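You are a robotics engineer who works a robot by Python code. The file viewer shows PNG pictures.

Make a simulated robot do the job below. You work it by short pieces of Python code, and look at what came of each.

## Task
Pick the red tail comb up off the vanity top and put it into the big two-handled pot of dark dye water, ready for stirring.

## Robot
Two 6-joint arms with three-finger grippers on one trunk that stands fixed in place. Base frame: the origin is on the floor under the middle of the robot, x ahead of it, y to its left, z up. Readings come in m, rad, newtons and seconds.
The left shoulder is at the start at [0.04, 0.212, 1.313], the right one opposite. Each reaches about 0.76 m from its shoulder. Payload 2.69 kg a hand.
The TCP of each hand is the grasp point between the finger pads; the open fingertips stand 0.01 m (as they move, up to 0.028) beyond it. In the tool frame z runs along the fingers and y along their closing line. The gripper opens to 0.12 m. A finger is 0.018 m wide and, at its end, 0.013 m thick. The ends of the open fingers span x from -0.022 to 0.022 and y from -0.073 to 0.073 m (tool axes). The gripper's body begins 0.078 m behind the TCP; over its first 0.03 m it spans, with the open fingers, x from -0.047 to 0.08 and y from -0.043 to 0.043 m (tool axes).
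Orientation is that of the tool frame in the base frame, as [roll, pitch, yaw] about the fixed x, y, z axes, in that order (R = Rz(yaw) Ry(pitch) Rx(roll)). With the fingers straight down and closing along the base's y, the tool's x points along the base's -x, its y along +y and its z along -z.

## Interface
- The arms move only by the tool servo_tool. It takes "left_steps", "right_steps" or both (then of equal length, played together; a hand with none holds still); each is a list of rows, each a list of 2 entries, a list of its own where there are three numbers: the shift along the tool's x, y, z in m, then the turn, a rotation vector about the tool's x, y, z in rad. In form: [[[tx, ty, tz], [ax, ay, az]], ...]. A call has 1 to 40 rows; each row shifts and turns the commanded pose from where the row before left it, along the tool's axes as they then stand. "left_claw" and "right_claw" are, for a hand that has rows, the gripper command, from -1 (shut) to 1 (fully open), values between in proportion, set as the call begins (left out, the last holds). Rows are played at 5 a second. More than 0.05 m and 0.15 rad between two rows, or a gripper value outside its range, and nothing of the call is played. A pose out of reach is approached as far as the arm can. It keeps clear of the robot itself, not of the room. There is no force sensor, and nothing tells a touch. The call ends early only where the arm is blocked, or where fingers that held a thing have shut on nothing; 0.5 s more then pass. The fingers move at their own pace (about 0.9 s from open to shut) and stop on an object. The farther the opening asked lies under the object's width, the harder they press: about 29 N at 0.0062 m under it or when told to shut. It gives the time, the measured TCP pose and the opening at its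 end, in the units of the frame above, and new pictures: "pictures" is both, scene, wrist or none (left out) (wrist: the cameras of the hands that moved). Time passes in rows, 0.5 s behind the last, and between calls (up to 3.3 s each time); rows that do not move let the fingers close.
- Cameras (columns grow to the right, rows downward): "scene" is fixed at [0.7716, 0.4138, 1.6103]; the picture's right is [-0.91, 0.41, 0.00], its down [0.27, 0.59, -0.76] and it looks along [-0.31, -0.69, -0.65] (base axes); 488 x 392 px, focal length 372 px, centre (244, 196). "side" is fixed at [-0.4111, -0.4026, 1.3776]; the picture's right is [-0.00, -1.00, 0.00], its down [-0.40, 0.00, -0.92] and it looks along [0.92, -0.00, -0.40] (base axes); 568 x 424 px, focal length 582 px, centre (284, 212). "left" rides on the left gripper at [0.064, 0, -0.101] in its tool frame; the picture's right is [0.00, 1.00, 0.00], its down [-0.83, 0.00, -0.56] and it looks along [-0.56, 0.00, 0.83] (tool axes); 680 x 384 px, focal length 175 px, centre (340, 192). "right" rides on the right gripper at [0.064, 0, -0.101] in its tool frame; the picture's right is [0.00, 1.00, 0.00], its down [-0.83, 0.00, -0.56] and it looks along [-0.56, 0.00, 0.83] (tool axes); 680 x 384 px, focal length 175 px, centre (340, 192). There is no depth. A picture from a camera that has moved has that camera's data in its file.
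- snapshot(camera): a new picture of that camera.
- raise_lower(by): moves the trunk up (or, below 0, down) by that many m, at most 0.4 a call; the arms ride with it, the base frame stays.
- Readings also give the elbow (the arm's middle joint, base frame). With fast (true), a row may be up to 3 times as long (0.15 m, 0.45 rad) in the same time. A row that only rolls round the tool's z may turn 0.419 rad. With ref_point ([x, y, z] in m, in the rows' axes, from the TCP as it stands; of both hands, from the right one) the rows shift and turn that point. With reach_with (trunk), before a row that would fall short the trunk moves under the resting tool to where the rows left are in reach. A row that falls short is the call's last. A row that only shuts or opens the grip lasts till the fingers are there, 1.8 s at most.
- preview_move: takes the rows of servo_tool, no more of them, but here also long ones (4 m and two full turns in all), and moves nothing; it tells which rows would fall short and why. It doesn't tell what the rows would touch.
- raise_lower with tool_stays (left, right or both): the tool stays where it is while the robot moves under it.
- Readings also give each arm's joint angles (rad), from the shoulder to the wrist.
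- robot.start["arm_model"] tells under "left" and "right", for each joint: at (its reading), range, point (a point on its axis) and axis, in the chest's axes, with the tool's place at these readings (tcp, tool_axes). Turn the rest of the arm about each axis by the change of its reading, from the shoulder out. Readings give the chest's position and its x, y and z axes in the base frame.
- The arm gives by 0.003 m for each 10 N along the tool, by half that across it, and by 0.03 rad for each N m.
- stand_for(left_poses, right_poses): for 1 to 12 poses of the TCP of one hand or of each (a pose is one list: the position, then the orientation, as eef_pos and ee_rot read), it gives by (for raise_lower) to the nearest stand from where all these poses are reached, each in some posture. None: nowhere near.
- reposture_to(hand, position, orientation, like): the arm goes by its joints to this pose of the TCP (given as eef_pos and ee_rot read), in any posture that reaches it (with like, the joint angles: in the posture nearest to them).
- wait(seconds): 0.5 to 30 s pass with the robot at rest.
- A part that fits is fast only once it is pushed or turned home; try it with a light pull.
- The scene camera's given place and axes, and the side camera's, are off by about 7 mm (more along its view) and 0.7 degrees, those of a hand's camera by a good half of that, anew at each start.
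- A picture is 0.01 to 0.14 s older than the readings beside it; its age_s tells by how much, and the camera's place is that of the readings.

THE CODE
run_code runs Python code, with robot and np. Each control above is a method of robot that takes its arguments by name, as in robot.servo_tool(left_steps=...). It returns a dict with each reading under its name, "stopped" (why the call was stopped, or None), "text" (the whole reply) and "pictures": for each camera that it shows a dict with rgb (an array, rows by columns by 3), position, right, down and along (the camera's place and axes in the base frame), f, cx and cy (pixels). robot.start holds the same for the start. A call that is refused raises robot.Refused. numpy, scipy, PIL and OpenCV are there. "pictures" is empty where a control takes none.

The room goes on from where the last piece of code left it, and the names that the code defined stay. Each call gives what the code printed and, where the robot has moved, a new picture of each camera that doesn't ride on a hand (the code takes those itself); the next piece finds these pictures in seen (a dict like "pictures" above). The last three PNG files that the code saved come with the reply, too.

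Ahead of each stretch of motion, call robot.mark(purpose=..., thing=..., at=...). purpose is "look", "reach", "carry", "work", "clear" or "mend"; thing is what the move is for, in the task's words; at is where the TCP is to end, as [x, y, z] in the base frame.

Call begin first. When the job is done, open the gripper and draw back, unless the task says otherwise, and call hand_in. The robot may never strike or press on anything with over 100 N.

Request:
begin()

```text
The code runs in /workdir/runs/start0.
t: 0.0
left_eef_pos: [0.551, 0.2121, 1.0535]
left_ee_rot: [-3.14, 0.001, 3.14]
left_width: 0.12
left_joint angles: [1.143, 0.0, 0.0, 0.785, 0.0, -1.929, 0.0]
left_elbow: [0.3174, 0.2104, 1.216]
right_eef_pos: [0.3137, -0.3245, 1.2303]
right_ee_rot: [3.14, 0.001, 3.141]
right_width: 0.1198
right_joint angles: [-0.133, 2.56, 0.0, 2.051, 2.463, -1.045, 0.297]
right_elbow: [0.099, -0.3737, 1.5514]
trunk travel left (down, up): [-0.44, 0.058]
chest position: [0.0014, -0.0, 1.3134]
chest axes: [[1.0, 0.0, -0.0002], [0.0, 1.0, 0.0001], [0.0002, -0.0001, 1.0]]
at 0 s; pictures: scene, side
```

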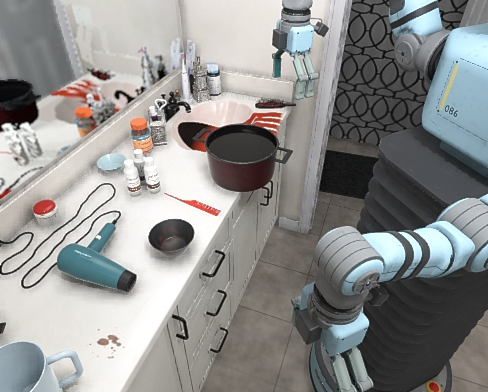

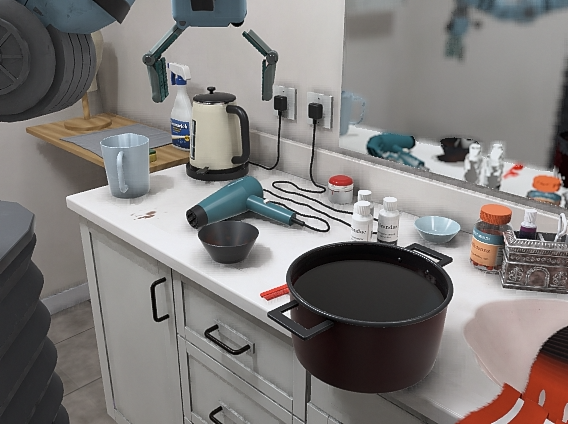

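```python
from PIL import Image
import json
s=robot.start
print({k:v for k,v in s.items() if k not in('pictures','text')})
P={}
for c in ['scene','side','left','right']:
    r=robot.snapshot(camera=c)
    p=r['pictures'][c]; P[c]=p
    print(c,{k:v for k,v in p.items() if k!='rgb'})
def up(p,fn,box=None,k=3):
    im=Image.fromarray(np.asarray(p['rgb']).astype(np.uint8))
    if box: im=im.crop(box)
    im.resize((int(im.width*k),int(im.height*k)),Image.BICUBIC).save(fn)
up(P['scene'],'a.png',None,3)
up(P['right'],'b.png',None,2)
up(P['left'],'c.png',None,2)
```

```text
{'stopped': None, 't': 0.0, 'left_eef_pos': [0.551, 0.2121, 1.0535], 'left_ee_rot': [-3.14, 0.001, 3.14], 'left_width': 0.12, 'left_joint angles': [1.143, 0.0, 0.0, 0.785, 0.0, -1.929, 0.0], 'left_elbow': [0.3174, 0.2104, 1.216], 'right_eef_pos': [0.3137, -0.3245, 1.2303], 'right_ee_rot': [3.14, 0.001, 3.141], 'right_width': 0.1198, 'right_joint angles': [-0.133, 2.56, 0.0, 2.051, 2.463, -1.045, 0.297], 'right_elbow': [0.099, -0.3737, 1.5514], 'trunk travel left (down, up)': [-0.44, 0.058], 'chest position': [0.0014, -0.0, 1.3134], 'chest axes': [[1.0, 0.0, -0.0002], [0.0, 1.0, 0.0001], [0.0002, -0.0001, 1.0]], 'arm_model': {'left': {'at': [1.14354, 0.0, 0.0, 0.78557, 0.0, -1.92911, 0.00017], 'range': [[-1.15192, 2.96706], [-0.40143, 2.56563], [0.0, 0.0], [0.03491, 2.51327], [-2.86234, 2.86234], [-2.00713, 2.00713], [-3.00197, 3.00197]], 'point': [[0.0397, 0.1475, 0.0001], [0.0397, 0.2122, 0.0001], [0.1198, 0.2122, -0.0363], [0.318, 0.2122, -0.0961], [0.3993, 0.2122, -0.0952], [0.5514, 0.2122, -0.0382], [0.5515, 0.2122, -0.0932]], 'axis': [[0.0, -1.0, 0.0001], [0.4141, 0.0001, 0.9102], [0.0, 0.0, 0.0], [0.0001, -1.0, 0.0001], [-0.9364, -0.0001, -0.3509], [0.0, -1.0, 0.0001], [-0.0003, 0.0001, 1.0]], 'slides':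 [False, False, False, False, False, False, False], 'tcp': [0.5515, 0.2122, -0.2586], 'tool_axes': [[-1.0, -0.0002, -0.0003], [-0.0002, 1.0, -0.0001], [0.0003, -0.0001, -1.0]]}, 'right': {'at': [-0.13317, 2.56005, 0.0, 2.05094, 2.46266, -1.04563, 0.29688], 'range': [[-1.15192, 2.96706], [-0.40143, 2.56563], [0.0, 0.0], [0.03491, 2.51327], [-2.86234, 2.86234], [-2.00713, 2.00713], [-3.00197, 3.00197]], 'point': [[0.0397, -0.1473, 0.0001], [0.0397, -0.212, 0.0001], [0.0495, -0.2603, 0.073], [0.0997, -0.373, 0.2392], [0.1784, -0.3671, 0.2197], [0.3129, -0.3259, 0.1384], [0.3129, -0.3258, 0.0834]], 'axis': [[0.0, -1.0, 0.0001], [-0.9912, 0.0, 0.1326], [0.0, 0.0, 0.0], [0.0729, 0.8356, 0.5444], [0.8279, 0.2537, -0.5003], [0.2925, -0.9563, -0.0009], [0.0009, 0.0013, -1.0]], 'slides': [False, False, False, False, False, False, False], 'tcp': [0.3131, -0.3256, -0.082], 'tool_axes': [[-1.0, 0.0001, -0.0009], [0.0001, 1.0, 0.0013], [0.0009, 0.0013, -1.0]]}}}
scene {'position': array([0.7716, 0.4138, 1.6103]), 'right': array([-0.9102,  0.4143,  0.    ]), 'down': array([ 0.2697,  0.5925, -0.7591]), 'along': array([-0.3145, -0.6909, -0.651 ]), 'f': 372.4, 'cx': 244.0, 'cy': 196.0, 'age_s': 0.045}
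side {'position': array([-0.4111, -0.4026,  1.3776]), 'right': array([-9.e-04, -1.e+00,  0.e+00]), 'down': array([-3.978e-01,  4.000e-04, -9.175e-01]), 'along': array([ 9.175e-01, -8.000e-04, -3.978e-01]), 'f': 582.5, 'cx': 284.0, 'cy': 212.0, 'age_s': 0.04}
left {'position': array([0.489, 0.212, 1.155]), 'right': array([ 4.8e-03,  1.0e+00, -5.0e-04]), 'down': array([ 0.8311, -0.0038,  0.5561]), 'along': array([ 0.5561, -0.003 , -0.8311]), 'f': 174.9, 'cx': 340.0, 'cy': 192.0, 'age_s': 0.036}
right {'position': array([ 0.2488, -0.3256,  1.3324]), 'right': array([-0.0043,  1.    ,  0.0022]), 'down': array([0.8303, 0.0024, 0.5574]), 'along': array([ 0.5573,  0.0043, -0.8302]), 'f': 174.9, 'cx': 340.0, 'cy': 192.0, 'age_s': 0.026}
at 0 s; pictures: a.png, b.png, c.png
```

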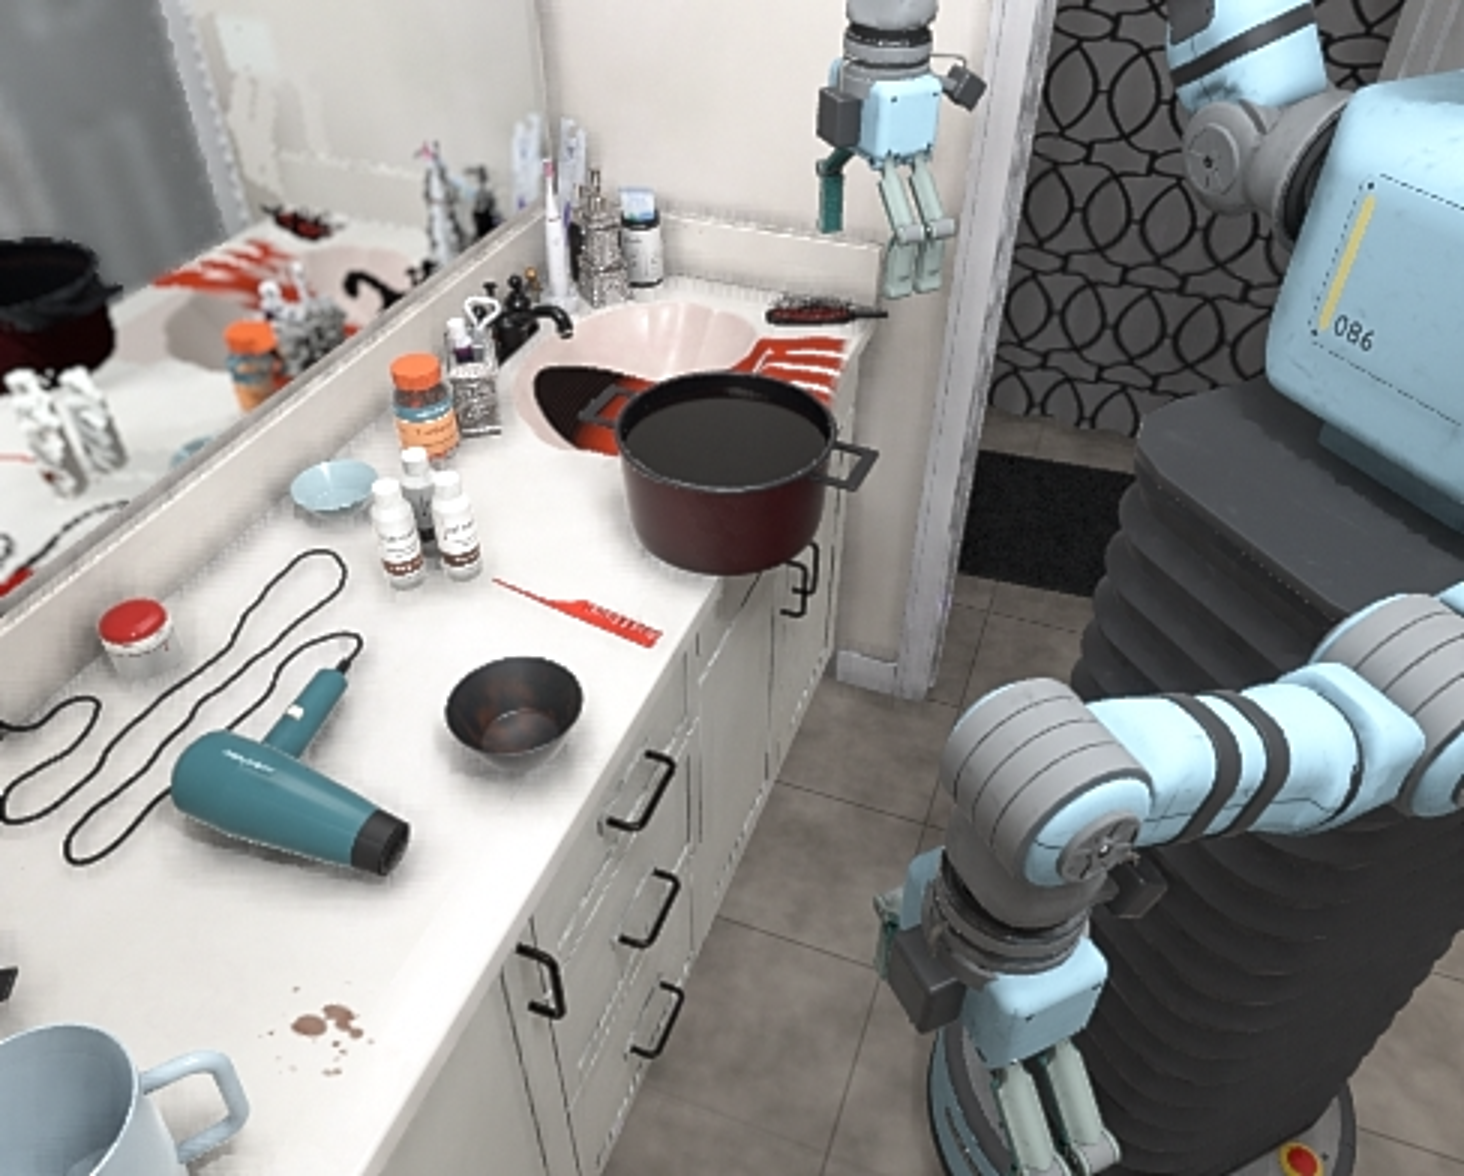

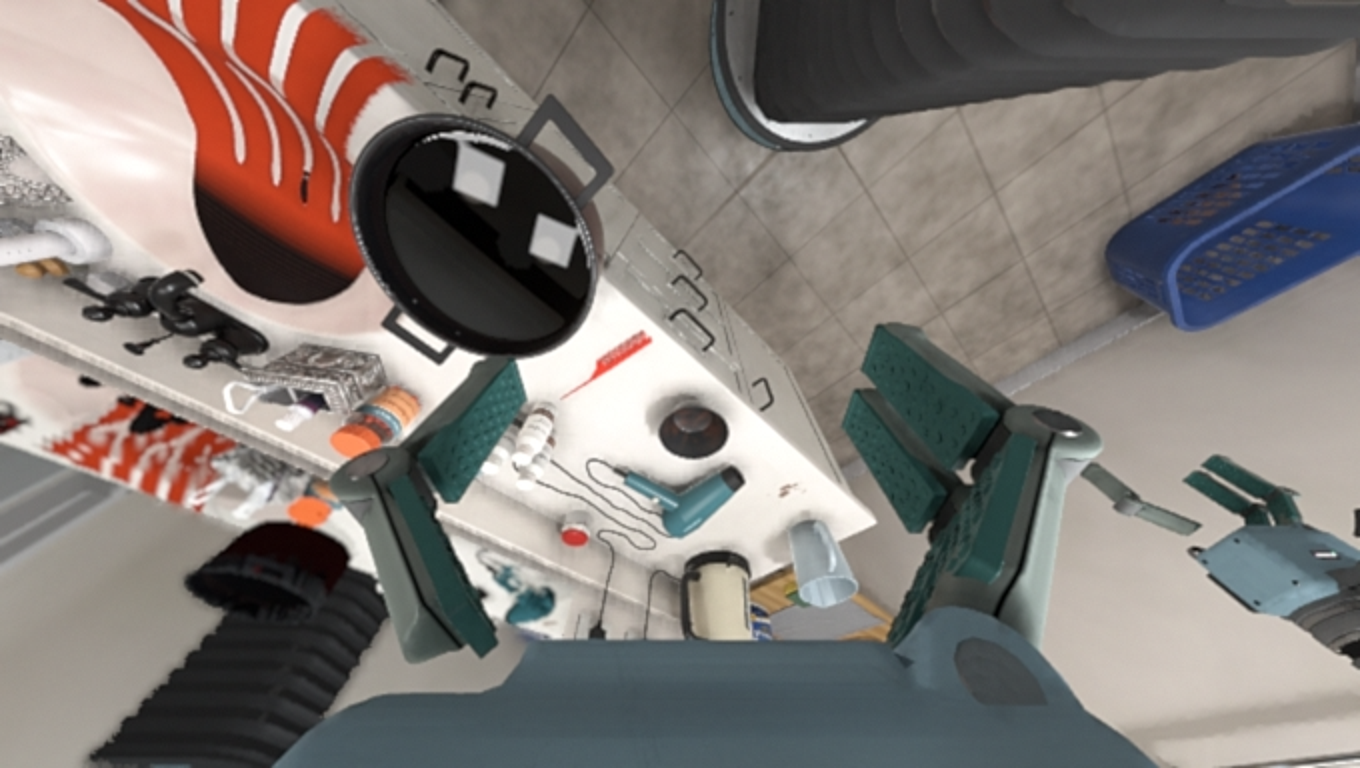

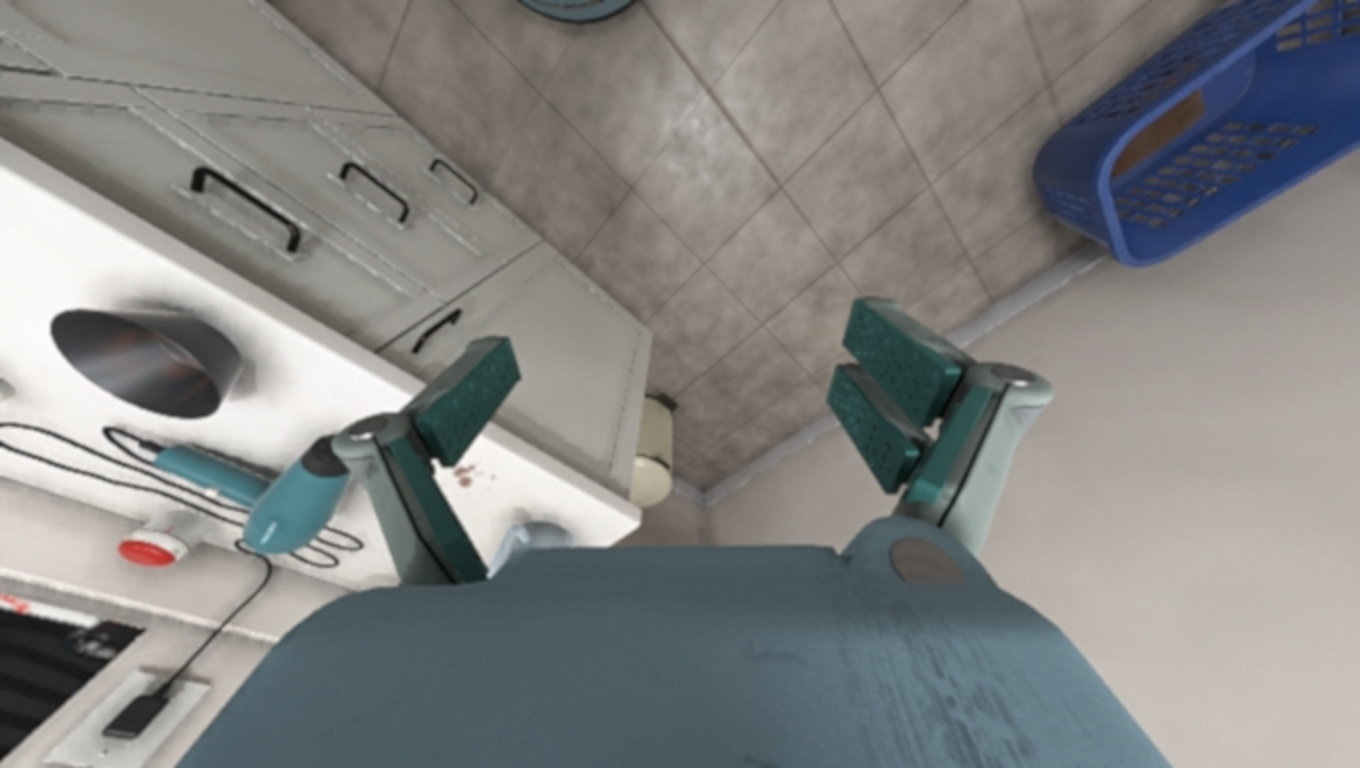

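```python
up(P['scene'],'a.png',(150,110,300,230),9)
up(P['right'],'b.png',(160,40,360,230),6)
up(P['side'],'c.png',(240,220,470,410),6)
```

```text
at 0 s; pictures: a.png, b.png, c.png
```

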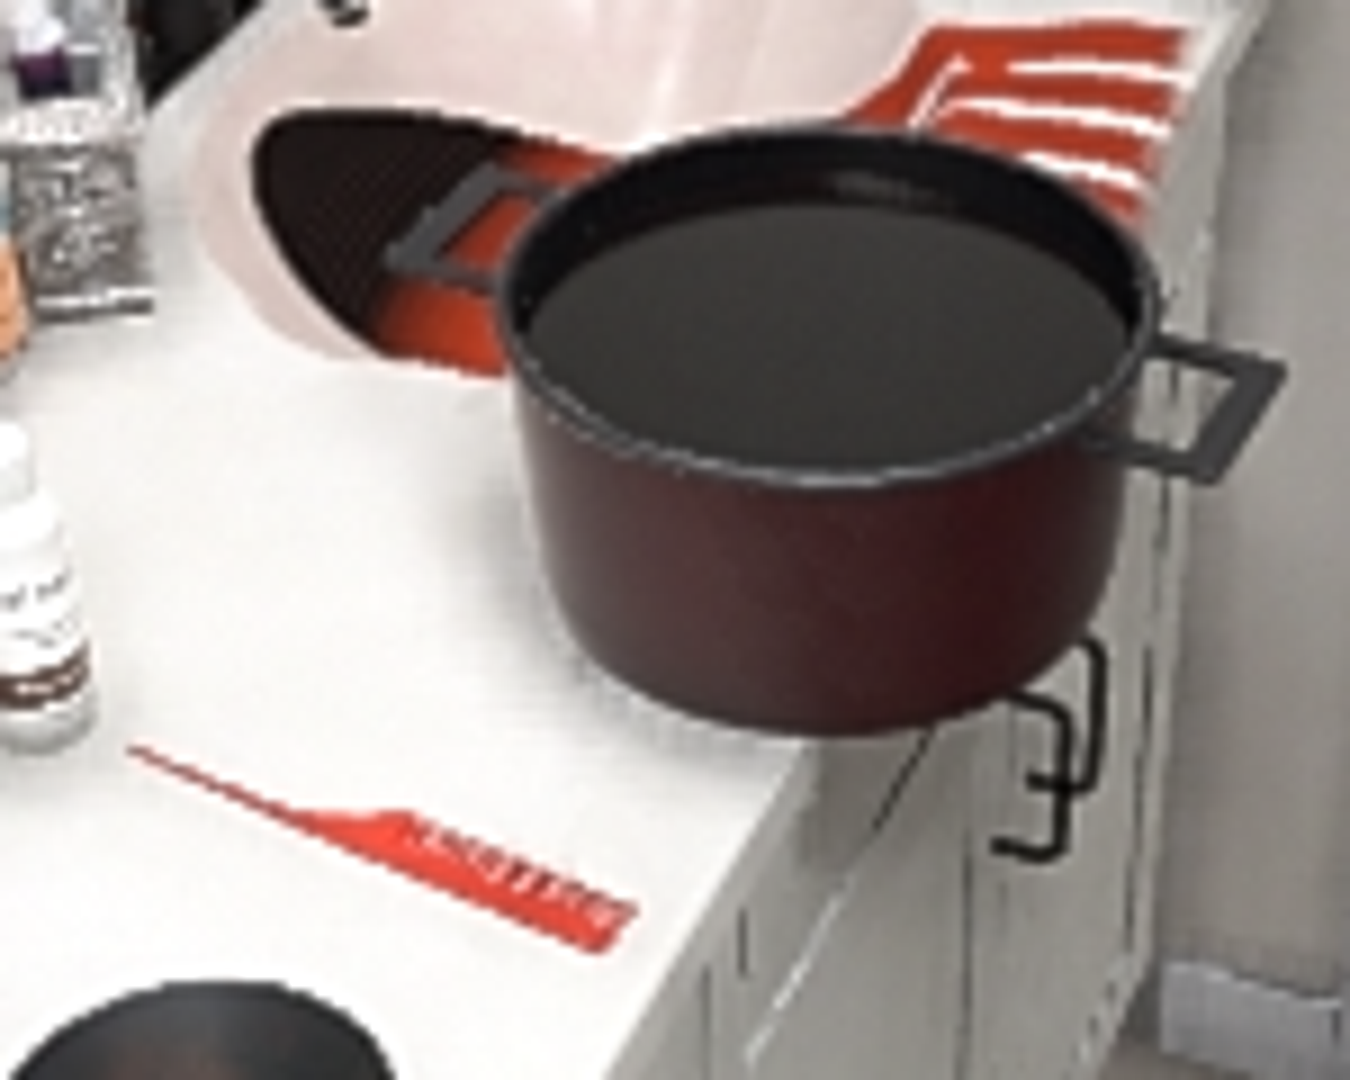

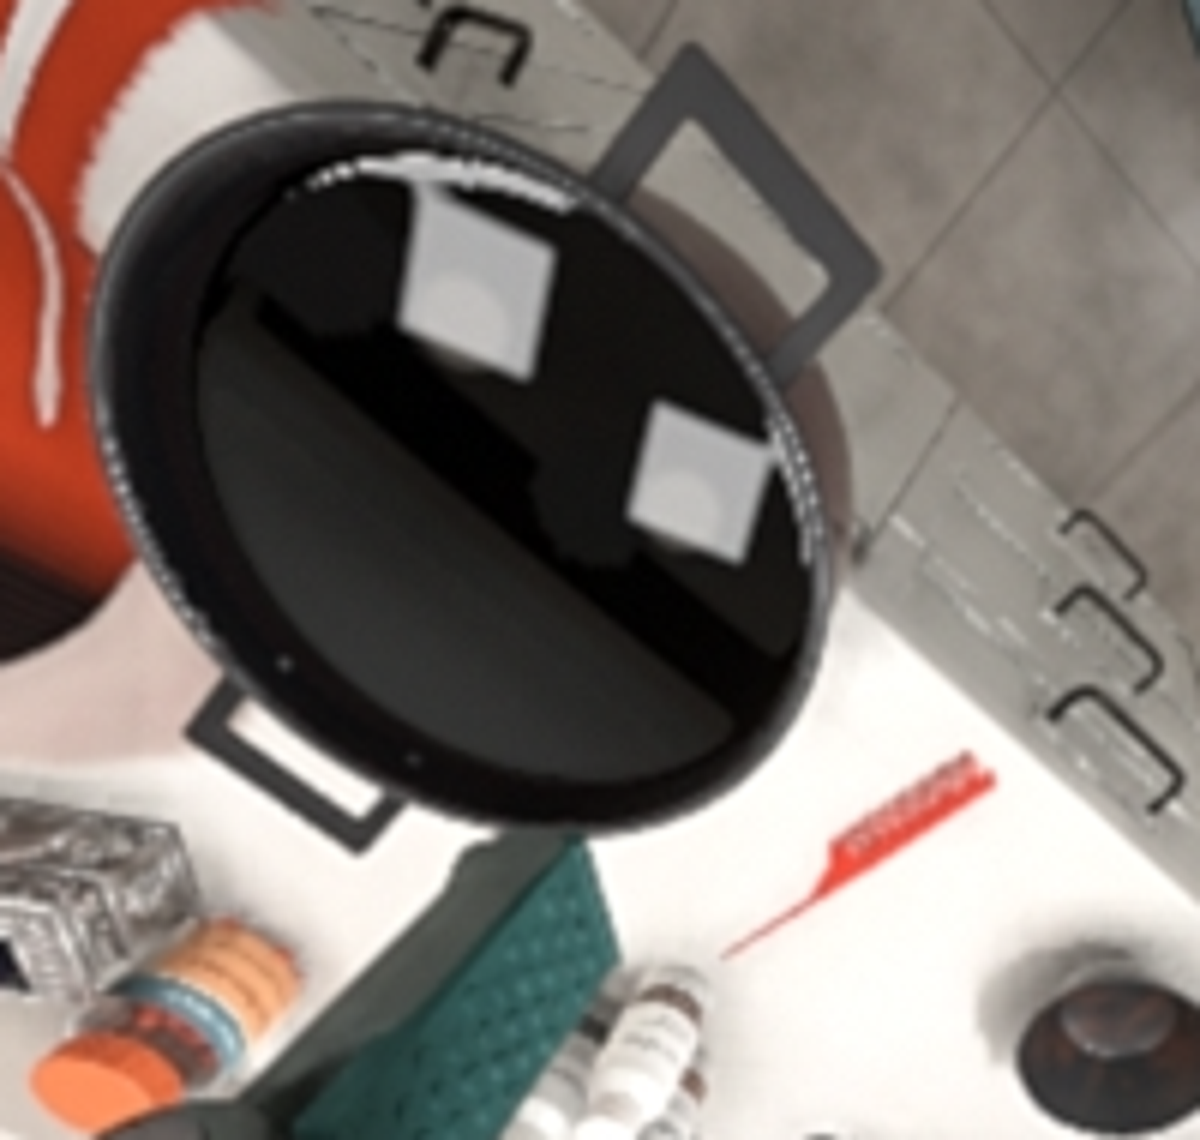

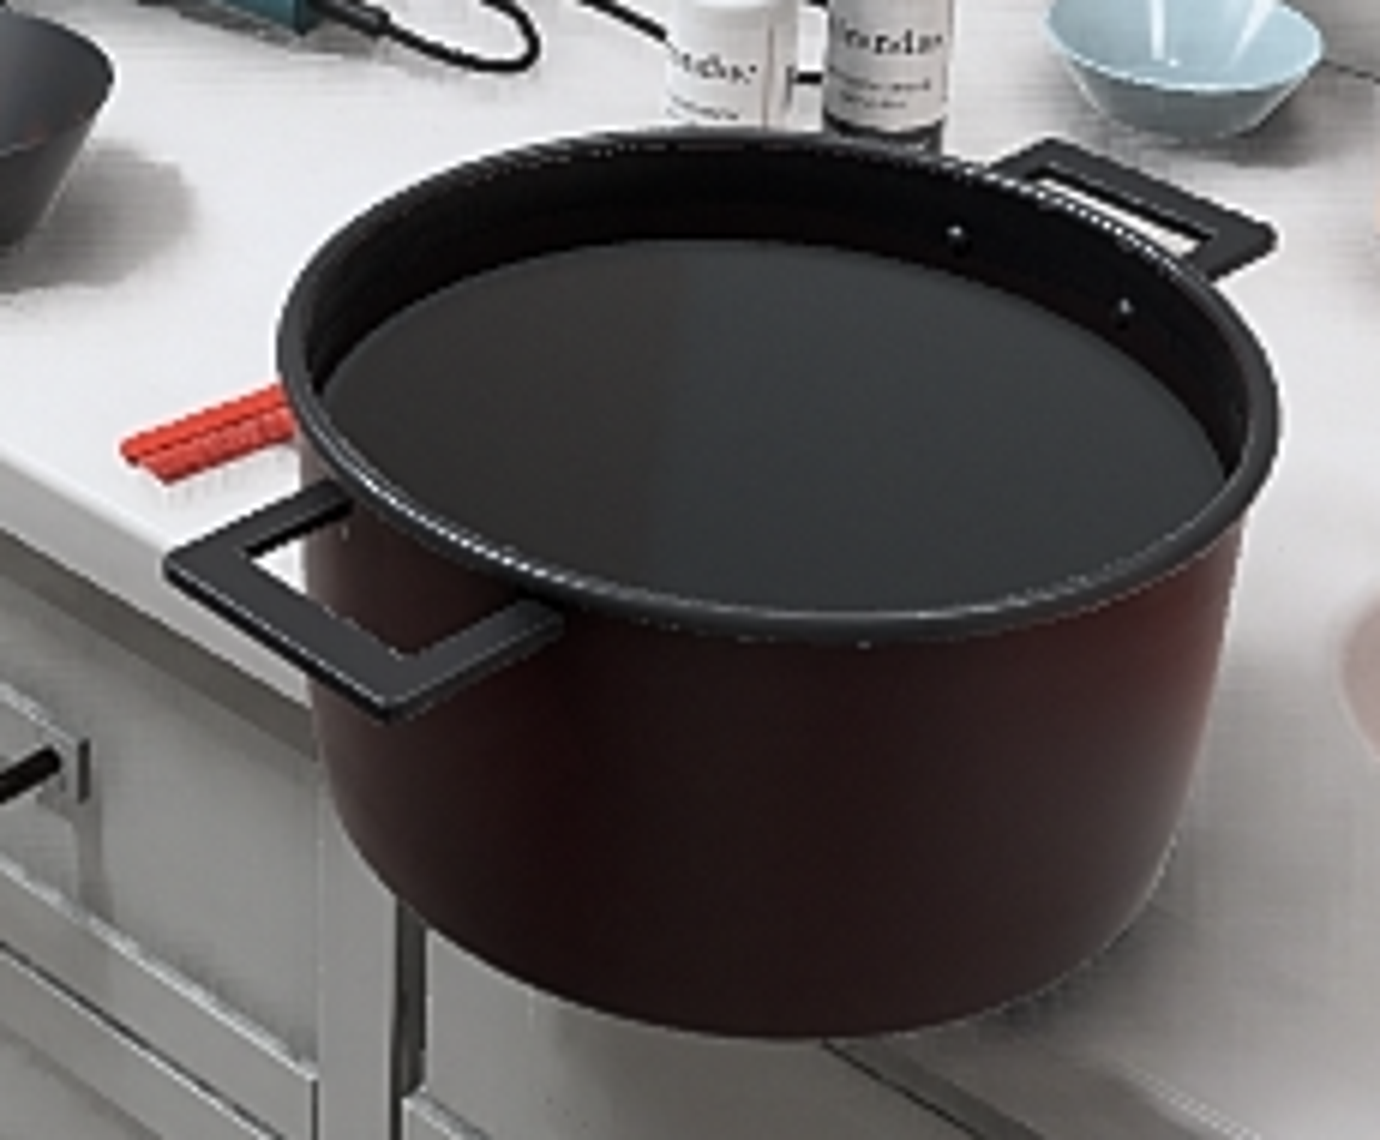

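```python
def ray(p,uv):
    d=p['along']+p['right']*(uv[0]-p['cx'])/p['f']+p['down']*(uv[1]-p['cy'])/p['f']
    return np.array(p['position']),d/np.linalg.norm(d)
def tri(obs):
    A=np.zeros((3,3));b=np.zeros(3);R=[]
    for p,uv in obs:
        o,d=ray(p,uv);M=np.eye(3)-np.outer(d,d);A+=M;b+=M@o;R.append((o,M))
    x=np.linalg.solve(A,b)
    return x.round(4),[round(float(np.linalg.norm(M@(x-o))),4) for o,M in R]
def onz(p,uv,z):
    o,d=ray(p,uv);return o+d*(z-o[2])/d[2]
def proj(p,x):
    v=np.array(x)-p['position'];z=v@p['along']
    return np.array([p['cx']+p['f']*(v@p['right'])/z,p['cy']+p['f']*(v@p['down'])/z]).T
S=lambda x,y:(P['scene'],(150+x/9,110+y/9))
Rr=lambda x,y:(P['right'],(160+x/6,40+y/6))
D=lambda x,y:(P['side'],(240+x/6,220+y/6))
print('tail',tri([S(127,748),Rr(720,960)]))
print('spine end',tri([S(603,955),Rr(998,782),D(122,450)]))
print('teeth end',tri([S(638,908),Rr(971,750),D(163,478)]))
print('teeth start',tri([S(408,811),Rr(832,843)]))
print('h1',tri([S(1285,368),Rr(692,40),D(387,712)]))
print('h2',tri([S(1215,482),Rr(884,270),D(165,565)]))
print('h3',tri([S(385,255),Rr(360,857),D(1050,140)]))
print('h4',tri([S(490,165),Rr(185,732),D(1277,232)]))
```

```text
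tail (array([ 0.624 , -0.5387,  0.8265]), [0.0004, 0.0004])
spine end (array([ 0.5049, -0.3656,  0.8211]), [0.0046, 0.003, 0.0073])
teeth end (array([ 0.4857, -0.3791,  0.8233]), [0.0055, 0.0025, 0.0078])
teeth start (array([ 0.5427, -0.4614,  0.8279]), [0.001, 0.001])
h1 (array([ 0.2089, -0.435 ,  0.9361]), [0.004, 0.003, 0.0067])
h2 (array([ 0.2656, -0.3856,  0.9351]), [0.0037, 0.0023, 0.0058])
h3 (array([ 0.482 , -0.6323,  0.9396]), [0.0052, 0.0036, 0.0088])
h4 (array([ 0.4239, -0.6805,  0.9396]), [0.0038, 0.0036, 0.0073])
at 0 s; pictures: none, as the robot has not moved
```

```python
from scipy.spatial.transform import Rotation as Ro, Slerp
from scipy.optimize import least_squares
import copy
# bundle adjustment with priors
pts=[[S(127,748),Rr(720,960)],[S(603,955),Rr(998,782),D(122,450)],[S(638,908),Rr(971,750),D(163,478)],[S(408,811),Rr(832,843)],
[S(1285,368),Rr(692,40),D(387,712)],[S(1215,482),Rr(884,270),D(165,565)],[S(385,255),Rr(360,857),D(1050,140)],[S(490,165),Rr(185,732),D(1277,232)]]
names=['scene','side','right']
def adj(p,v):
    q=dict(p);R=Ro.from_rotvec(v[3:]).as_matrix()
    q['position']=p['position']+v[:3]
    for k in('right','down','along'):q[k]=R@p[k]
    return q
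def nm(p): return [n for n in P if P[n] is p][0]
X0=np.array([tri(o)[0] for o in pts])
def res(v):
    C={n:adj(P[n],v[6*i:6*i+6]) for i,n in enumerate(names)}
    X=v[18:].reshape(-1,3);r=[]
    for x,o in zip(X,pts):
        for p,uv in o: r+=list((proj(C[nm(p)],x)-uv)/0.5)
    for i,k in enumerate([1,1,.55]):
        r+=list(v[6*i:6*i+3]/(0.005*k))+list(v[6*i+3:6*i+6]/(0.008*k))
    return r
so=least_squares(res,np.r_[np.zeros(18),X0.ravel()])
print(so.x[:18].reshape(3,6).round(4));print(so.x[18:].reshape(-1,3).round(4),so.cost)
C={n:adj(P[n],so.x[6*i:6*i+6]) for i,n in enumerate(names)}
rim=[S(495,295),S(830,122),S(1162,295),S(830,490),S(600,172),S(1060,180),Rr(88,350),Rr(350,100),Rr(833,590),Rr(600,835),Rr(165,170),Rr(760,765),D(277,355),D(720,125),D(1281,420),D(830,645)]
wat=[S(830,203),S(530,335),S(1128,330),S(650,238),Rr(195,390),Rr(590,782),Rr(300,630),D(720,238),D(325,395),D(1222,475),D(1000,295)]
def fitc(ob,x0):
    f=lambda v:[np.linalg.norm(onz(C[nm(p)],uv,v[2])[:2]-v[:2])-v[3] for p,uv in ob]
    s_=least_squares(f,x0);return s_.x.round(4),np.round(s_.fun,4)
print(fitc(rim,[.345,-.533,.945,.12]));print(fitc(wat,[.345,-.533,.91,.11]))
am=robot.start['arm_model']['right']
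def fk(q,chest=np.array([0.0014,0,1.3134]),full=False):
    T=np.eye(4);pp=[]
    for i in range(7):
        a=np.array(am['axis'][i]);p=np.array(am['point'][i])
        pp.append(T[:3,:3]@p+T[:3,3]+chest)
        if not a.any():continue
        R=Ro.from_rotvec(a/np.linalg.norm(a)*(q[i]-am['at'][i])).as_matrix()
        M=np.eye(4);M[:3,:3]=R;M[:3,3]=p-R@p;T=T@M
    pos=T[:3,:3]@np.array(am['tcp'])+T[:3,3]+chest
    R=T[:3,:3]@np.array(am['tool_axes']).T
    return (pos,R,np.array(pp)) if full else (pos,R)
print(fk(am['at']))
up(P['side'],'a.png',(120,0,300,120),7)
up(P['scene'],'b.png',(250,0,350,110),9)
```

```text
[[-0.0005  0.0003  0.0008  0.002   0.0037  0.0006]
 [ 0.0008 -0.0032  0.0012 -0.0051 -0.0065 -0.0004]
 [-0.0001  0.0009 -0.0006  0.0005  0.0006 -0.0022]]
[[ 0.6216 -0.5373  0.8265]
 [ 0.5037 -0.3667  0.8256]
 [ 0.4846 -0.3799  0.8278]
 [ 0.5404 -0.4599  0.8284]
 [ 0.2086 -0.4352  0.9403]
 [ 0.2653 -0.3863  0.9396]
 [ 0.4807 -0.6324  0.943 ]
 [ 0.4229 -0.6807  0.9433]] 2.727997287979316
(array([ 0.3453, -0.5337,  0.9504,  0.1223]), array([-0.0021,  0.0005, -0.0002,  0.0003, -0.0013, -0.0031,  0.0008,
       -0.0002, -0.0003, -0.0014, -0.0004, -0.0014, -0.0008,  0.0057,
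       -0.    ,  0.004 ]))
(array([ 0.3448, -0.5317,  0.9222,  0.1119]), array([-0.0012,  0.0008,  0.0014, -0.0024, -0.0005, -0.0011, -0.0014,
        0.0025, -0.0017,  0.003 ,  0.0007]))
(array([ 0.3145, -0.3256,  1.2314]), array([[-1.0e+00,  1.0e-04,  9.0e-04],
       [ 1.0e-04,  1.0e+00,  1.3e-03],
       [-9.0e-04,  1.3e-03, -1.0e+00]]))
at 0 s; pictures: a.png, b.png
```

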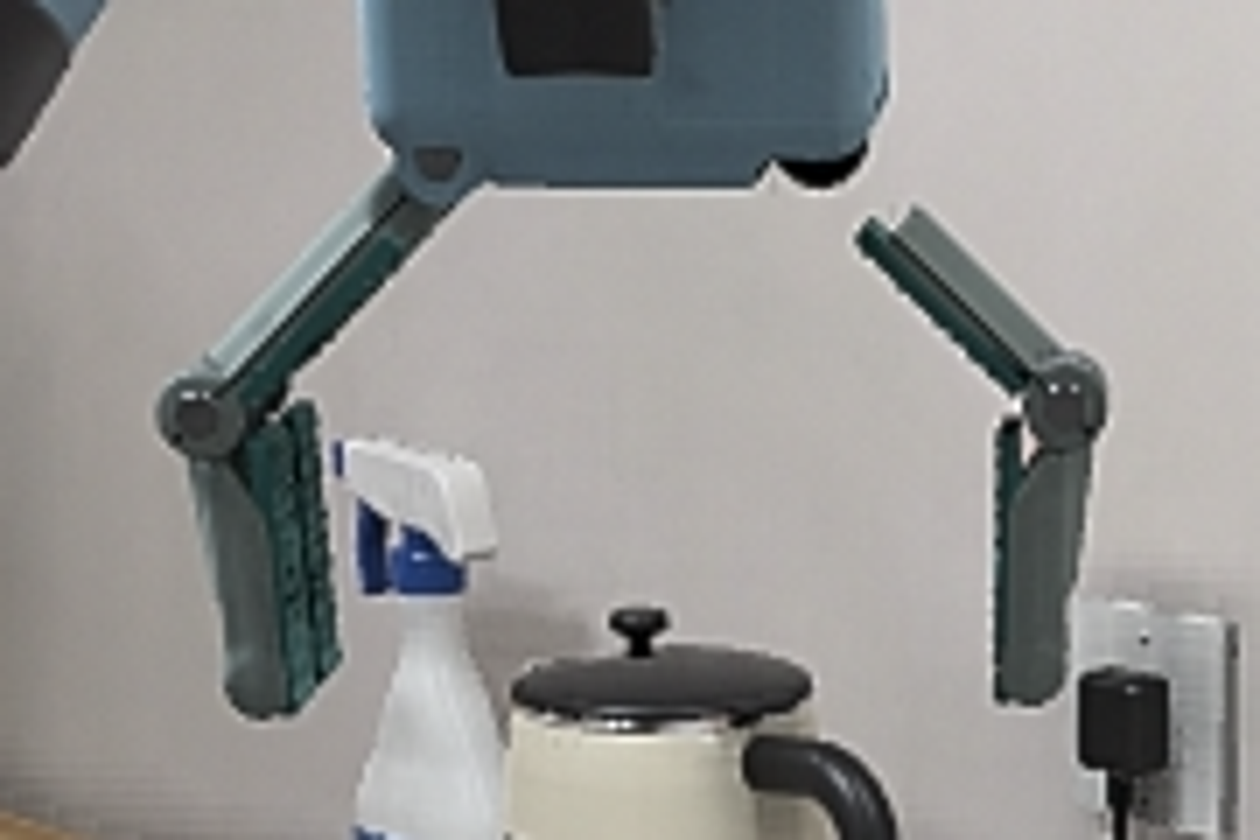

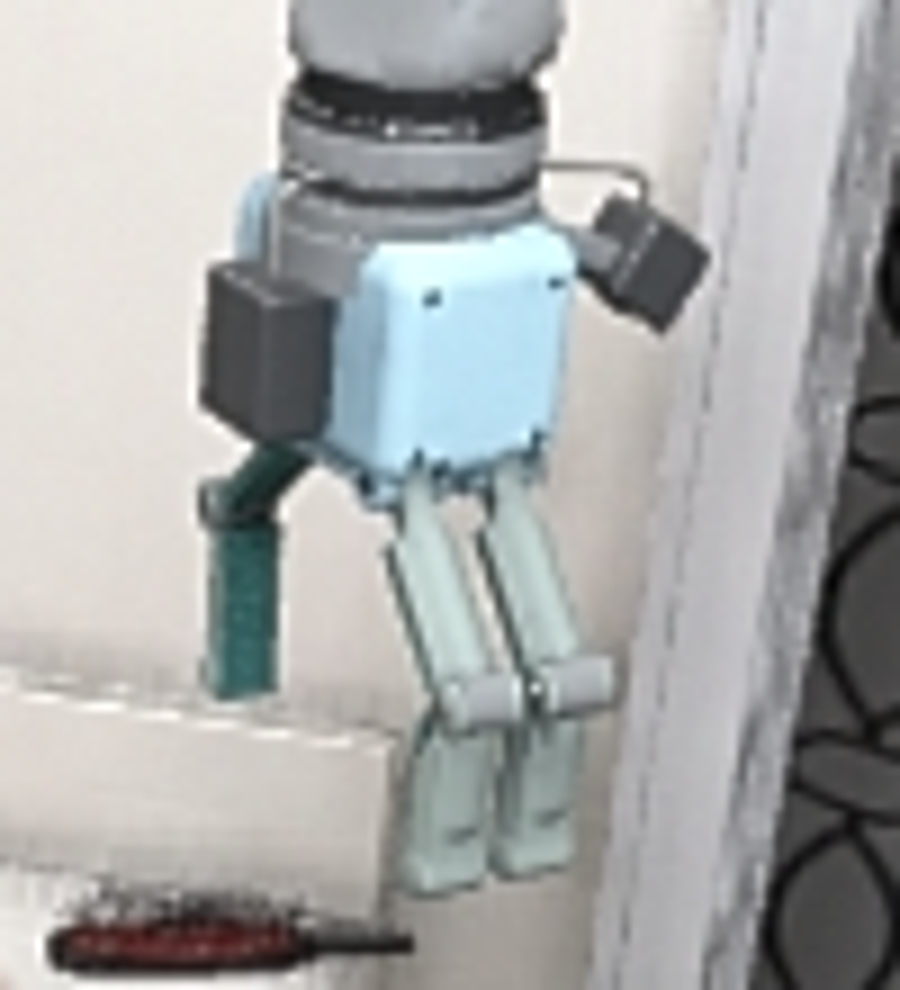

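```python
idx=[0,1,3,4,5,6]
lo=np.array(am['range'])[idx,0];hi=np.array(am['range'])[idx,1]
def q7(v): q=np.zeros(7);q[idx]=v;return q
def ik(pos,R,q0,dz=0):
    ch=np.array([0.0014,0,1.3134+dz])
    def f(v):
        p,Rm=fk(q7(v),ch);return np.r_[p-pos,0.3*Ro.from_matrix(Rm@R.T).as_rotvec()]
    s_=least_squares(f,np.clip(np.array(q0)[idx],lo+1e-4,hi-1e-4),bounds=(lo,hi))
    return q7(s_.x),np.linalg.norm(s_.fun)
def Rtool(yaw,tilt=0):
    # yaw: heading of the tool's -x (tail); tilt lowers the tail
    return (Ro.from_euler('z',yaw)*Ro.from_euler('y',tilt)).as_matrix()@np.diag([-1.,1,-1])
u=np.array([.5685,-.8226,0]);yaw=np.arctan2(u[1],u[0])
G=np.array([.494,-.373,.852])+0.028*u
for dz in(-.08,-.1,-.12,-.15,-.2):
    for h in (0,.06,.16):
        q,e=ik(G+[0,0,h],Rtool(yaw),[1,.4,0,.8,0,-1.6,0],dz);print(dz,h,q.round(2),round(e,4))
pc=np.array([.345,-.533,0])
for dz in(-.0,-.12,-.16):
  for yd in(-55,-80,-100,-120,-140,-160,-180,-30,0,20,40):
    y_=np.radians(yd);R=Rtool(y_,np.radians(41));d=np.array([np.cos(y_),np.sin(y_),0])
    tip=pc-d*.105+[0,0,.952];q,e=ik(tip-R[:,2]*.028,R,[.7,.9,0,1.2,.5,-1.6,0],dz)
    print(dz,yd,q.round(2),round(e,4))
```

```text
-0.08 0 [ 0.99  0.37  0.    0.51  0.2  -1.54  0.65] 0.0
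-0.08 0.06 [ 0.98  0.39  0.    0.78  0.22 -1.79  0.68] 0.0
-0.08 0.16 [ 1.18  0.4   0.    0.8   0.17 -2.01  0.66] 0.0075
-0.1 0 [ 0.97  0.38  0.    0.63  0.21 -1.64  0.67] 0.0
-0.1 0.06 [ 1.    0.4   0.    0.82  0.22 -1.86  0.69] 0.0
-0.1 0.16 [ 1.26  0.4   0.    0.72  0.13 -2.01  0.64] 0.0122
-0.12 0 [ 0.97  0.38  0.    0.72  0.21 -1.72  0.68] 0.0
-0.12 0.06 [ 1.03  0.4   0.    0.86  0.22 -1.91  0.69] 0.0
-0.12 0.16 [ 1.34  0.39  0.    0.63  0.1  -2.01  0.62] 0.0153
-0.15 0 [ 0.99  0.39  0.    0.8   0.22 -1.82  0.69] 0.0
-0.15 0.06 [ 1.07  0.41  0.    0.89  0.21 -1.99  0.69] 0.0
-0.15 0.16 [ 1.46  0.38  0.    0.51  0.04 -2.01  0.6 ] 0.0171
-0.2 0 [ 1.06  0.41  0.    0.88  0.21 -1.97  0.69] 0.0
-0.2 0.06 [ 1.26  0.4   0.    0.72  0.13 -2.01  0.64] 0.0122
-0.2 0.16 [ 1.65  0.37  0.    0.34 -0.03 -2.01  0.59] 0.0134
-0.0 -55 [ 0.27  0.97  0.    1.1   1.37 -2.01  0.71] 0.0516
-0.0 -80 [ 0.6   0.87  0.    0.69  1.22 -2.01  0.88] 0.0036
-0.0 -100 [ 0.46  0.92  0.    0.83  1.47 -1.8   1.25] 0.0
-0.0 -120 [ 0.29  0.99  0.    1.01  1.65 -1.5   1.59] 0.0
-0.0 -140 [ 0.12  1.05  0.    1.17  1.71 -1.17  1.93] 0.0
-0.0 -160 [-0.01  1.11  0.    1.31  1.61 -0.88  2.35] 0.0
-0.0 -180 [-0.09  1.13  0.    1.43  1.28 -0.72  2.94] 0.0
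-0.0 -30 [ 1.09  0.73  0.    0.03  0.15 -1.95 -0.25] 0.0045
-0.0 0 [ 0.9   0.69  0.    0.37 -0.03 -2.01 -0.7 ] 0.0156
-0.0 20 [ 0.72  0.69  0.    0.69 -0.08 -2.01 -0.98] 0.0174
-0.0 40 [ 0.49  0.73  0.    1.08 -0.03 -2.01 -1.21] 0.0041
-0.12 -55 [ 0.15  1.33  0.    1.4   1.87 -2.01  0.99] 0.0604
-0.12 -80 [ 0.39  1.16  0.    1.23  1.77 -2.01  1.34] 0.0265
-0.12 -100 [ 0.51  1.1   0.    1.11  1.69 -1.93  1.57] 0.0
-0.12 -120 [ 0.31  1.22  0.    1.25  1.84 -1.57  1.86] 0.0
-0.12 -140 [ 0.03  1.4   0.    1.39  1.98 -1.14  2.13] 0.0
-0.12 -160 [-0.21  1.57  0.    1.48  2.02 -0.76  2.47] 0.0071
-0.12 -180 [-0.28  1.63  0.    1.52  1.75 -0.6   3.  ] 0.0161
-0.12 -30 [-0.04  1.5   0.    1.5   1.84 -2.01  0.55] 0.0788
-0.12 0 [-1.06  2.3   0.    1.07  2.37 -1.58 -0.36] 0.0
-0.12 20 [-0.99  2.3   0.    1.2   2.13 -1.46 -0.52] 0.0
-0.12 40 [-0.03  1.46  0.    1.71  1.03 -2.01 -0.69] 0.0684
-0.16 -55 [ 0.14  1.45  0.    1.43  2.   -2.01  1.02] 0.0633
-0.16 -80 [ 0.39  1.25  0.    1.3   1.89 -2.01  1.42] 0.0329
-0.16 -100 [ 0.6   1.13  0.    1.14  1.71 -2.01  1.65] 0.0007
-0.16 -120 [ 0.4   1.26  0.    1.27  1.85 -1.65  1.93] 0.0
-0.16 -140 [ 0.03  1.51  0.    1.41  2.09 -1.14  2.16] 0.0
-0.16 -160 [-0.05  1.57  0.    1.47  1.95 -0.91  2.55] 0.0114
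-0.16 -180 [-0.11  1.62  0.    1.5   1.74 -0.78  3.  ] 0.0208
-0.16 -30 [-0.98  2.26  0.    0.96  2.63 -1.78 -0.01] 0.0
-0.16 0 [-0.93  2.29  0.    1.1   2.31 -1.68 -0.35] 0.0
-0.16 20 [-0.87  2.29  0.    1.22  2.09 -1.56 -0.53] 0.0
-0.16 40 [-0.79  2.27  0.    1.36  1.85 -1.45 -0.68] 0.0
at 0 s; pictures: none, as the robot has not moved
```

```python
A=G+[0,0,0.16]
qA,e=ik(A,Rtool(yaw),[1,.4,0,.8,0,-1.6,0],0);print(A,qA.round(3),e)
q0=np.array(am['at'])
for t in np.linspace(0,1,11):
    p,R,pp=fk(q0+(qA-q0)*t,full=True);print(round(t,1),p.round(3),R[:,2].round(2),'elbow',pp[3].round(2),'wrist',pp[5].round(2))
def pose(r): return np.array(r['right_eef_pos']),Ro.from_euler('xyz',r['right_ee_rot']).as_matrix()
def rows_of(p0,R0,path):
    rows=[]
    for p,R in path:
        rows.append([(R0.T@(p-p0)).tolist(),Ro.from_matrix(R0.T@R).as_rotvec().tolist()]);p0,R0=p,R
    return rows
def line(p0,R0,p1,R1,n,ease=True):
    sl=Slerp([0,1],Ro.from_matrix([R0,R1]));out=[]
    for i in range(1,n+1):
        t=i/n
        if ease:t=t*t*(3-2*t)
        out.append((p0+(p1-p0)*t,sl(min(t,1)).as_matrix()))
    return out
p0,R0=pose(robot.start)
print(robot.preview_move(right_steps=rows_of(p0,R0,line(p0,R0,A,Rtool(yaw),12)))['text'])
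```

```text
[ 0.509918  -0.3960328  1.012    ] [ 1.001  0.397  0.     0.825  0.219 -1.856  0.689] 1.5270412065490703e-13
0.0 [ 0.314 -0.326  1.231] [ 0.  0. -1.] elbow [ 0.1  -0.37  1.55] wrist [ 0.31 -0.33  1.45]
0.1 [ 0.347 -0.383  1.256] [ 0.19 -0.01 -0.98] elbow [ 0.07 -0.42  1.52] wrist [ 0.31 -0.38  1.47]
0.2 [ 0.369 -0.446  1.271] [ 0.34 -0.05 -0.94] elbow [ 0.05 -0.46  1.47] wrist [ 0.29 -0.44  1.48]
0.3 [ 0.382 -0.509  1.269] [ 0.45 -0.09 -0.89] elbow [ 0.05 -0.49  1.41] wrist [ 0.28 -0.49  1.46]
0.4 [ 0.39  -0.561  1.246] [ 0.5  -0.13 -0.86] elbow [ 0.06 -0.5   1.36] wrist [ 0.28 -0.53  1.44]
0.5 [ 0.4   -0.596  1.205] [ 0.49 -0.15 -0.86] elbow [ 0.08 -0.5   1.3 ] wrist [ 0.29 -0.56  1.39]
0.6 [ 0.416 -0.606  1.152] [ 0.45 -0.14 -0.88] elbow [ 0.11 -0.49  1.25] wrist [ 0.32 -0.57  1.35]
0.7 [ 0.438 -0.587  1.096] [ 0.37 -0.1  -0.92] elbow [ 0.15 -0.47  1.21] wrist [ 0.36 -0.56  1.3 ]
0.8 [ 0.464 -0.541  1.05 ] [ 0.27 -0.05 -0.96] elbow [ 0.2  -0.43  1.19] wrist [ 0.41 -0.53  1.26]
0.9 [ 0.49  -0.474  1.02 ] [ 0.14 -0.   -0.99] elbow [ 0.24 -0.38  1.18] wrist [ 0.46 -0.47  1.24]
1.0 [ 0.51  -0.396  1.012] [ 0.  0. -1.] elbow [ 0.28 -0.33  1.19] wrist [ 0.51 -0.4   1.23]
right hand would fall short: row 5, 6, 7, 8, 9, 10, 11 (row 5: joint 2 at its end (1 is at the shoulder); short by 0.024 m and 0.07 rad; another posture of the arm reaches the last pose; with reach_with the robot looks for a place from which the rows are in reach)
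at 0 s; pictures: scene, side
```

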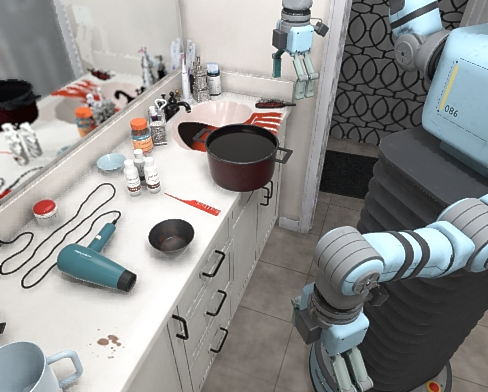

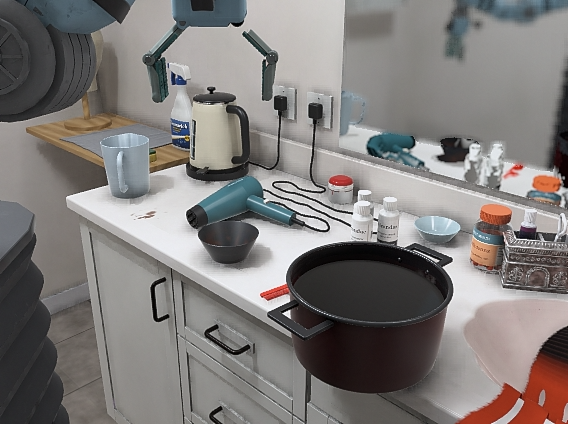

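```python
robot.mark(purpose="reach",thing="red tail comb",at=G.tolist())
try:
    r=robot.reposture_to(hand='right',position=A.tolist(),orientation=Ro.from_matrix(Rtool(yaw)).as_euler('xyz').tolist(),like=qA.tolist())
    print(r['text'])
    W1=robot.snapshot(camera='right')['pictures']['right'];up(W1,'a.png',None,2)
except robot.Refused as e: print('refused',e)
```

```text
t: 3.4
left_eef_pos: [0.5513, 0.2118, 1.0533]
left_ee_rot: [-3.14, 0.001, 3.14]
left_width: 0.12
left_joint angles: [1.145, 0.0, 0.0, 0.782, 0.0, -1.925, 0.0]
left_elbow: [0.3197, 0.2136, 1.2154]
right_eef_pos: [0.5102, -0.3961, 1.0117]
right_ee_rot: [3.14, 0.001, 2.176]
right_width: 0.1198
right_joint angles: [1.005, 0.396, 0.0, 0.819, 0.218, -1.852, 0.688]
right_elbow: [0.2812, -0.3259, 1.196]
trunk travel left (down, up): [-0.44, 0.058]
chest position: [0.0014, -0.0002, 1.3137]
chest axes: [[1.0, 0.0, -0.0002], [0.0, 1.0, 0.0003], [0.0002, -0.0003, 1.0]]
at 3 s; pictures: scene, side, a.png
```

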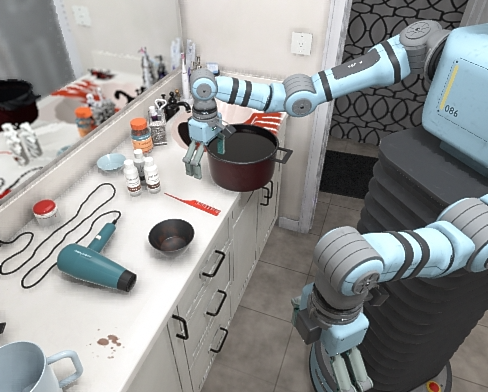

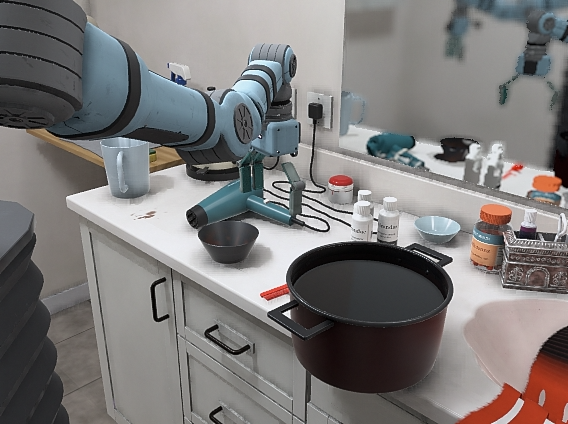

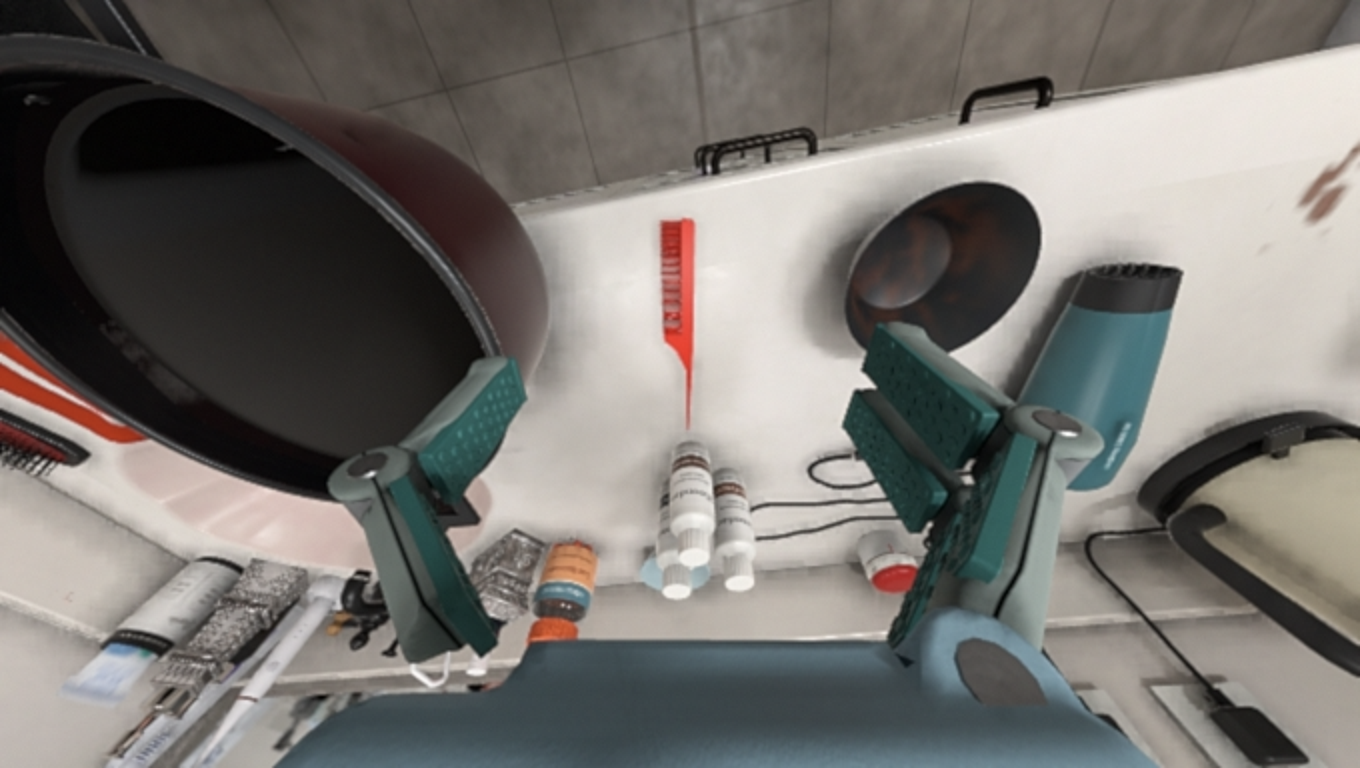

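```python
up(W1,'a.png',(300,95,380,225),9)
up(W1,'b.png',(150,140,570,340),3.5)
print({k:v for k,v in W1.items() if k!='rgb'})
for uv in [(693.5/2,218/2),(661/2,220/2),(665/2,341/2),(689/2,431/2)]:
    print(onz(W1,uv,.826).round(4))
```

```text
{'position': array([ 0.4735, -0.3434,  1.1136]), 'right': array([0.8199, 0.5725, 0.0026]), 'down': array([ 0.4742, -0.6818,  0.5571]), 'along': array([ 0.3207, -0.4555, -0.8305]), 'f': 174.9, 'cx': 340.0, 'cy': 192.0, 'age_s': 0.029}
[ 0.5069 -0.3723  0.826 ]
[ 0.4877 -0.3874  0.826 ]
[ 0.5462 -0.4701  0.826 ]
[ 0.6279 -0.546   0.826 ]
at 3 s; pictures: a.png, b.png
```

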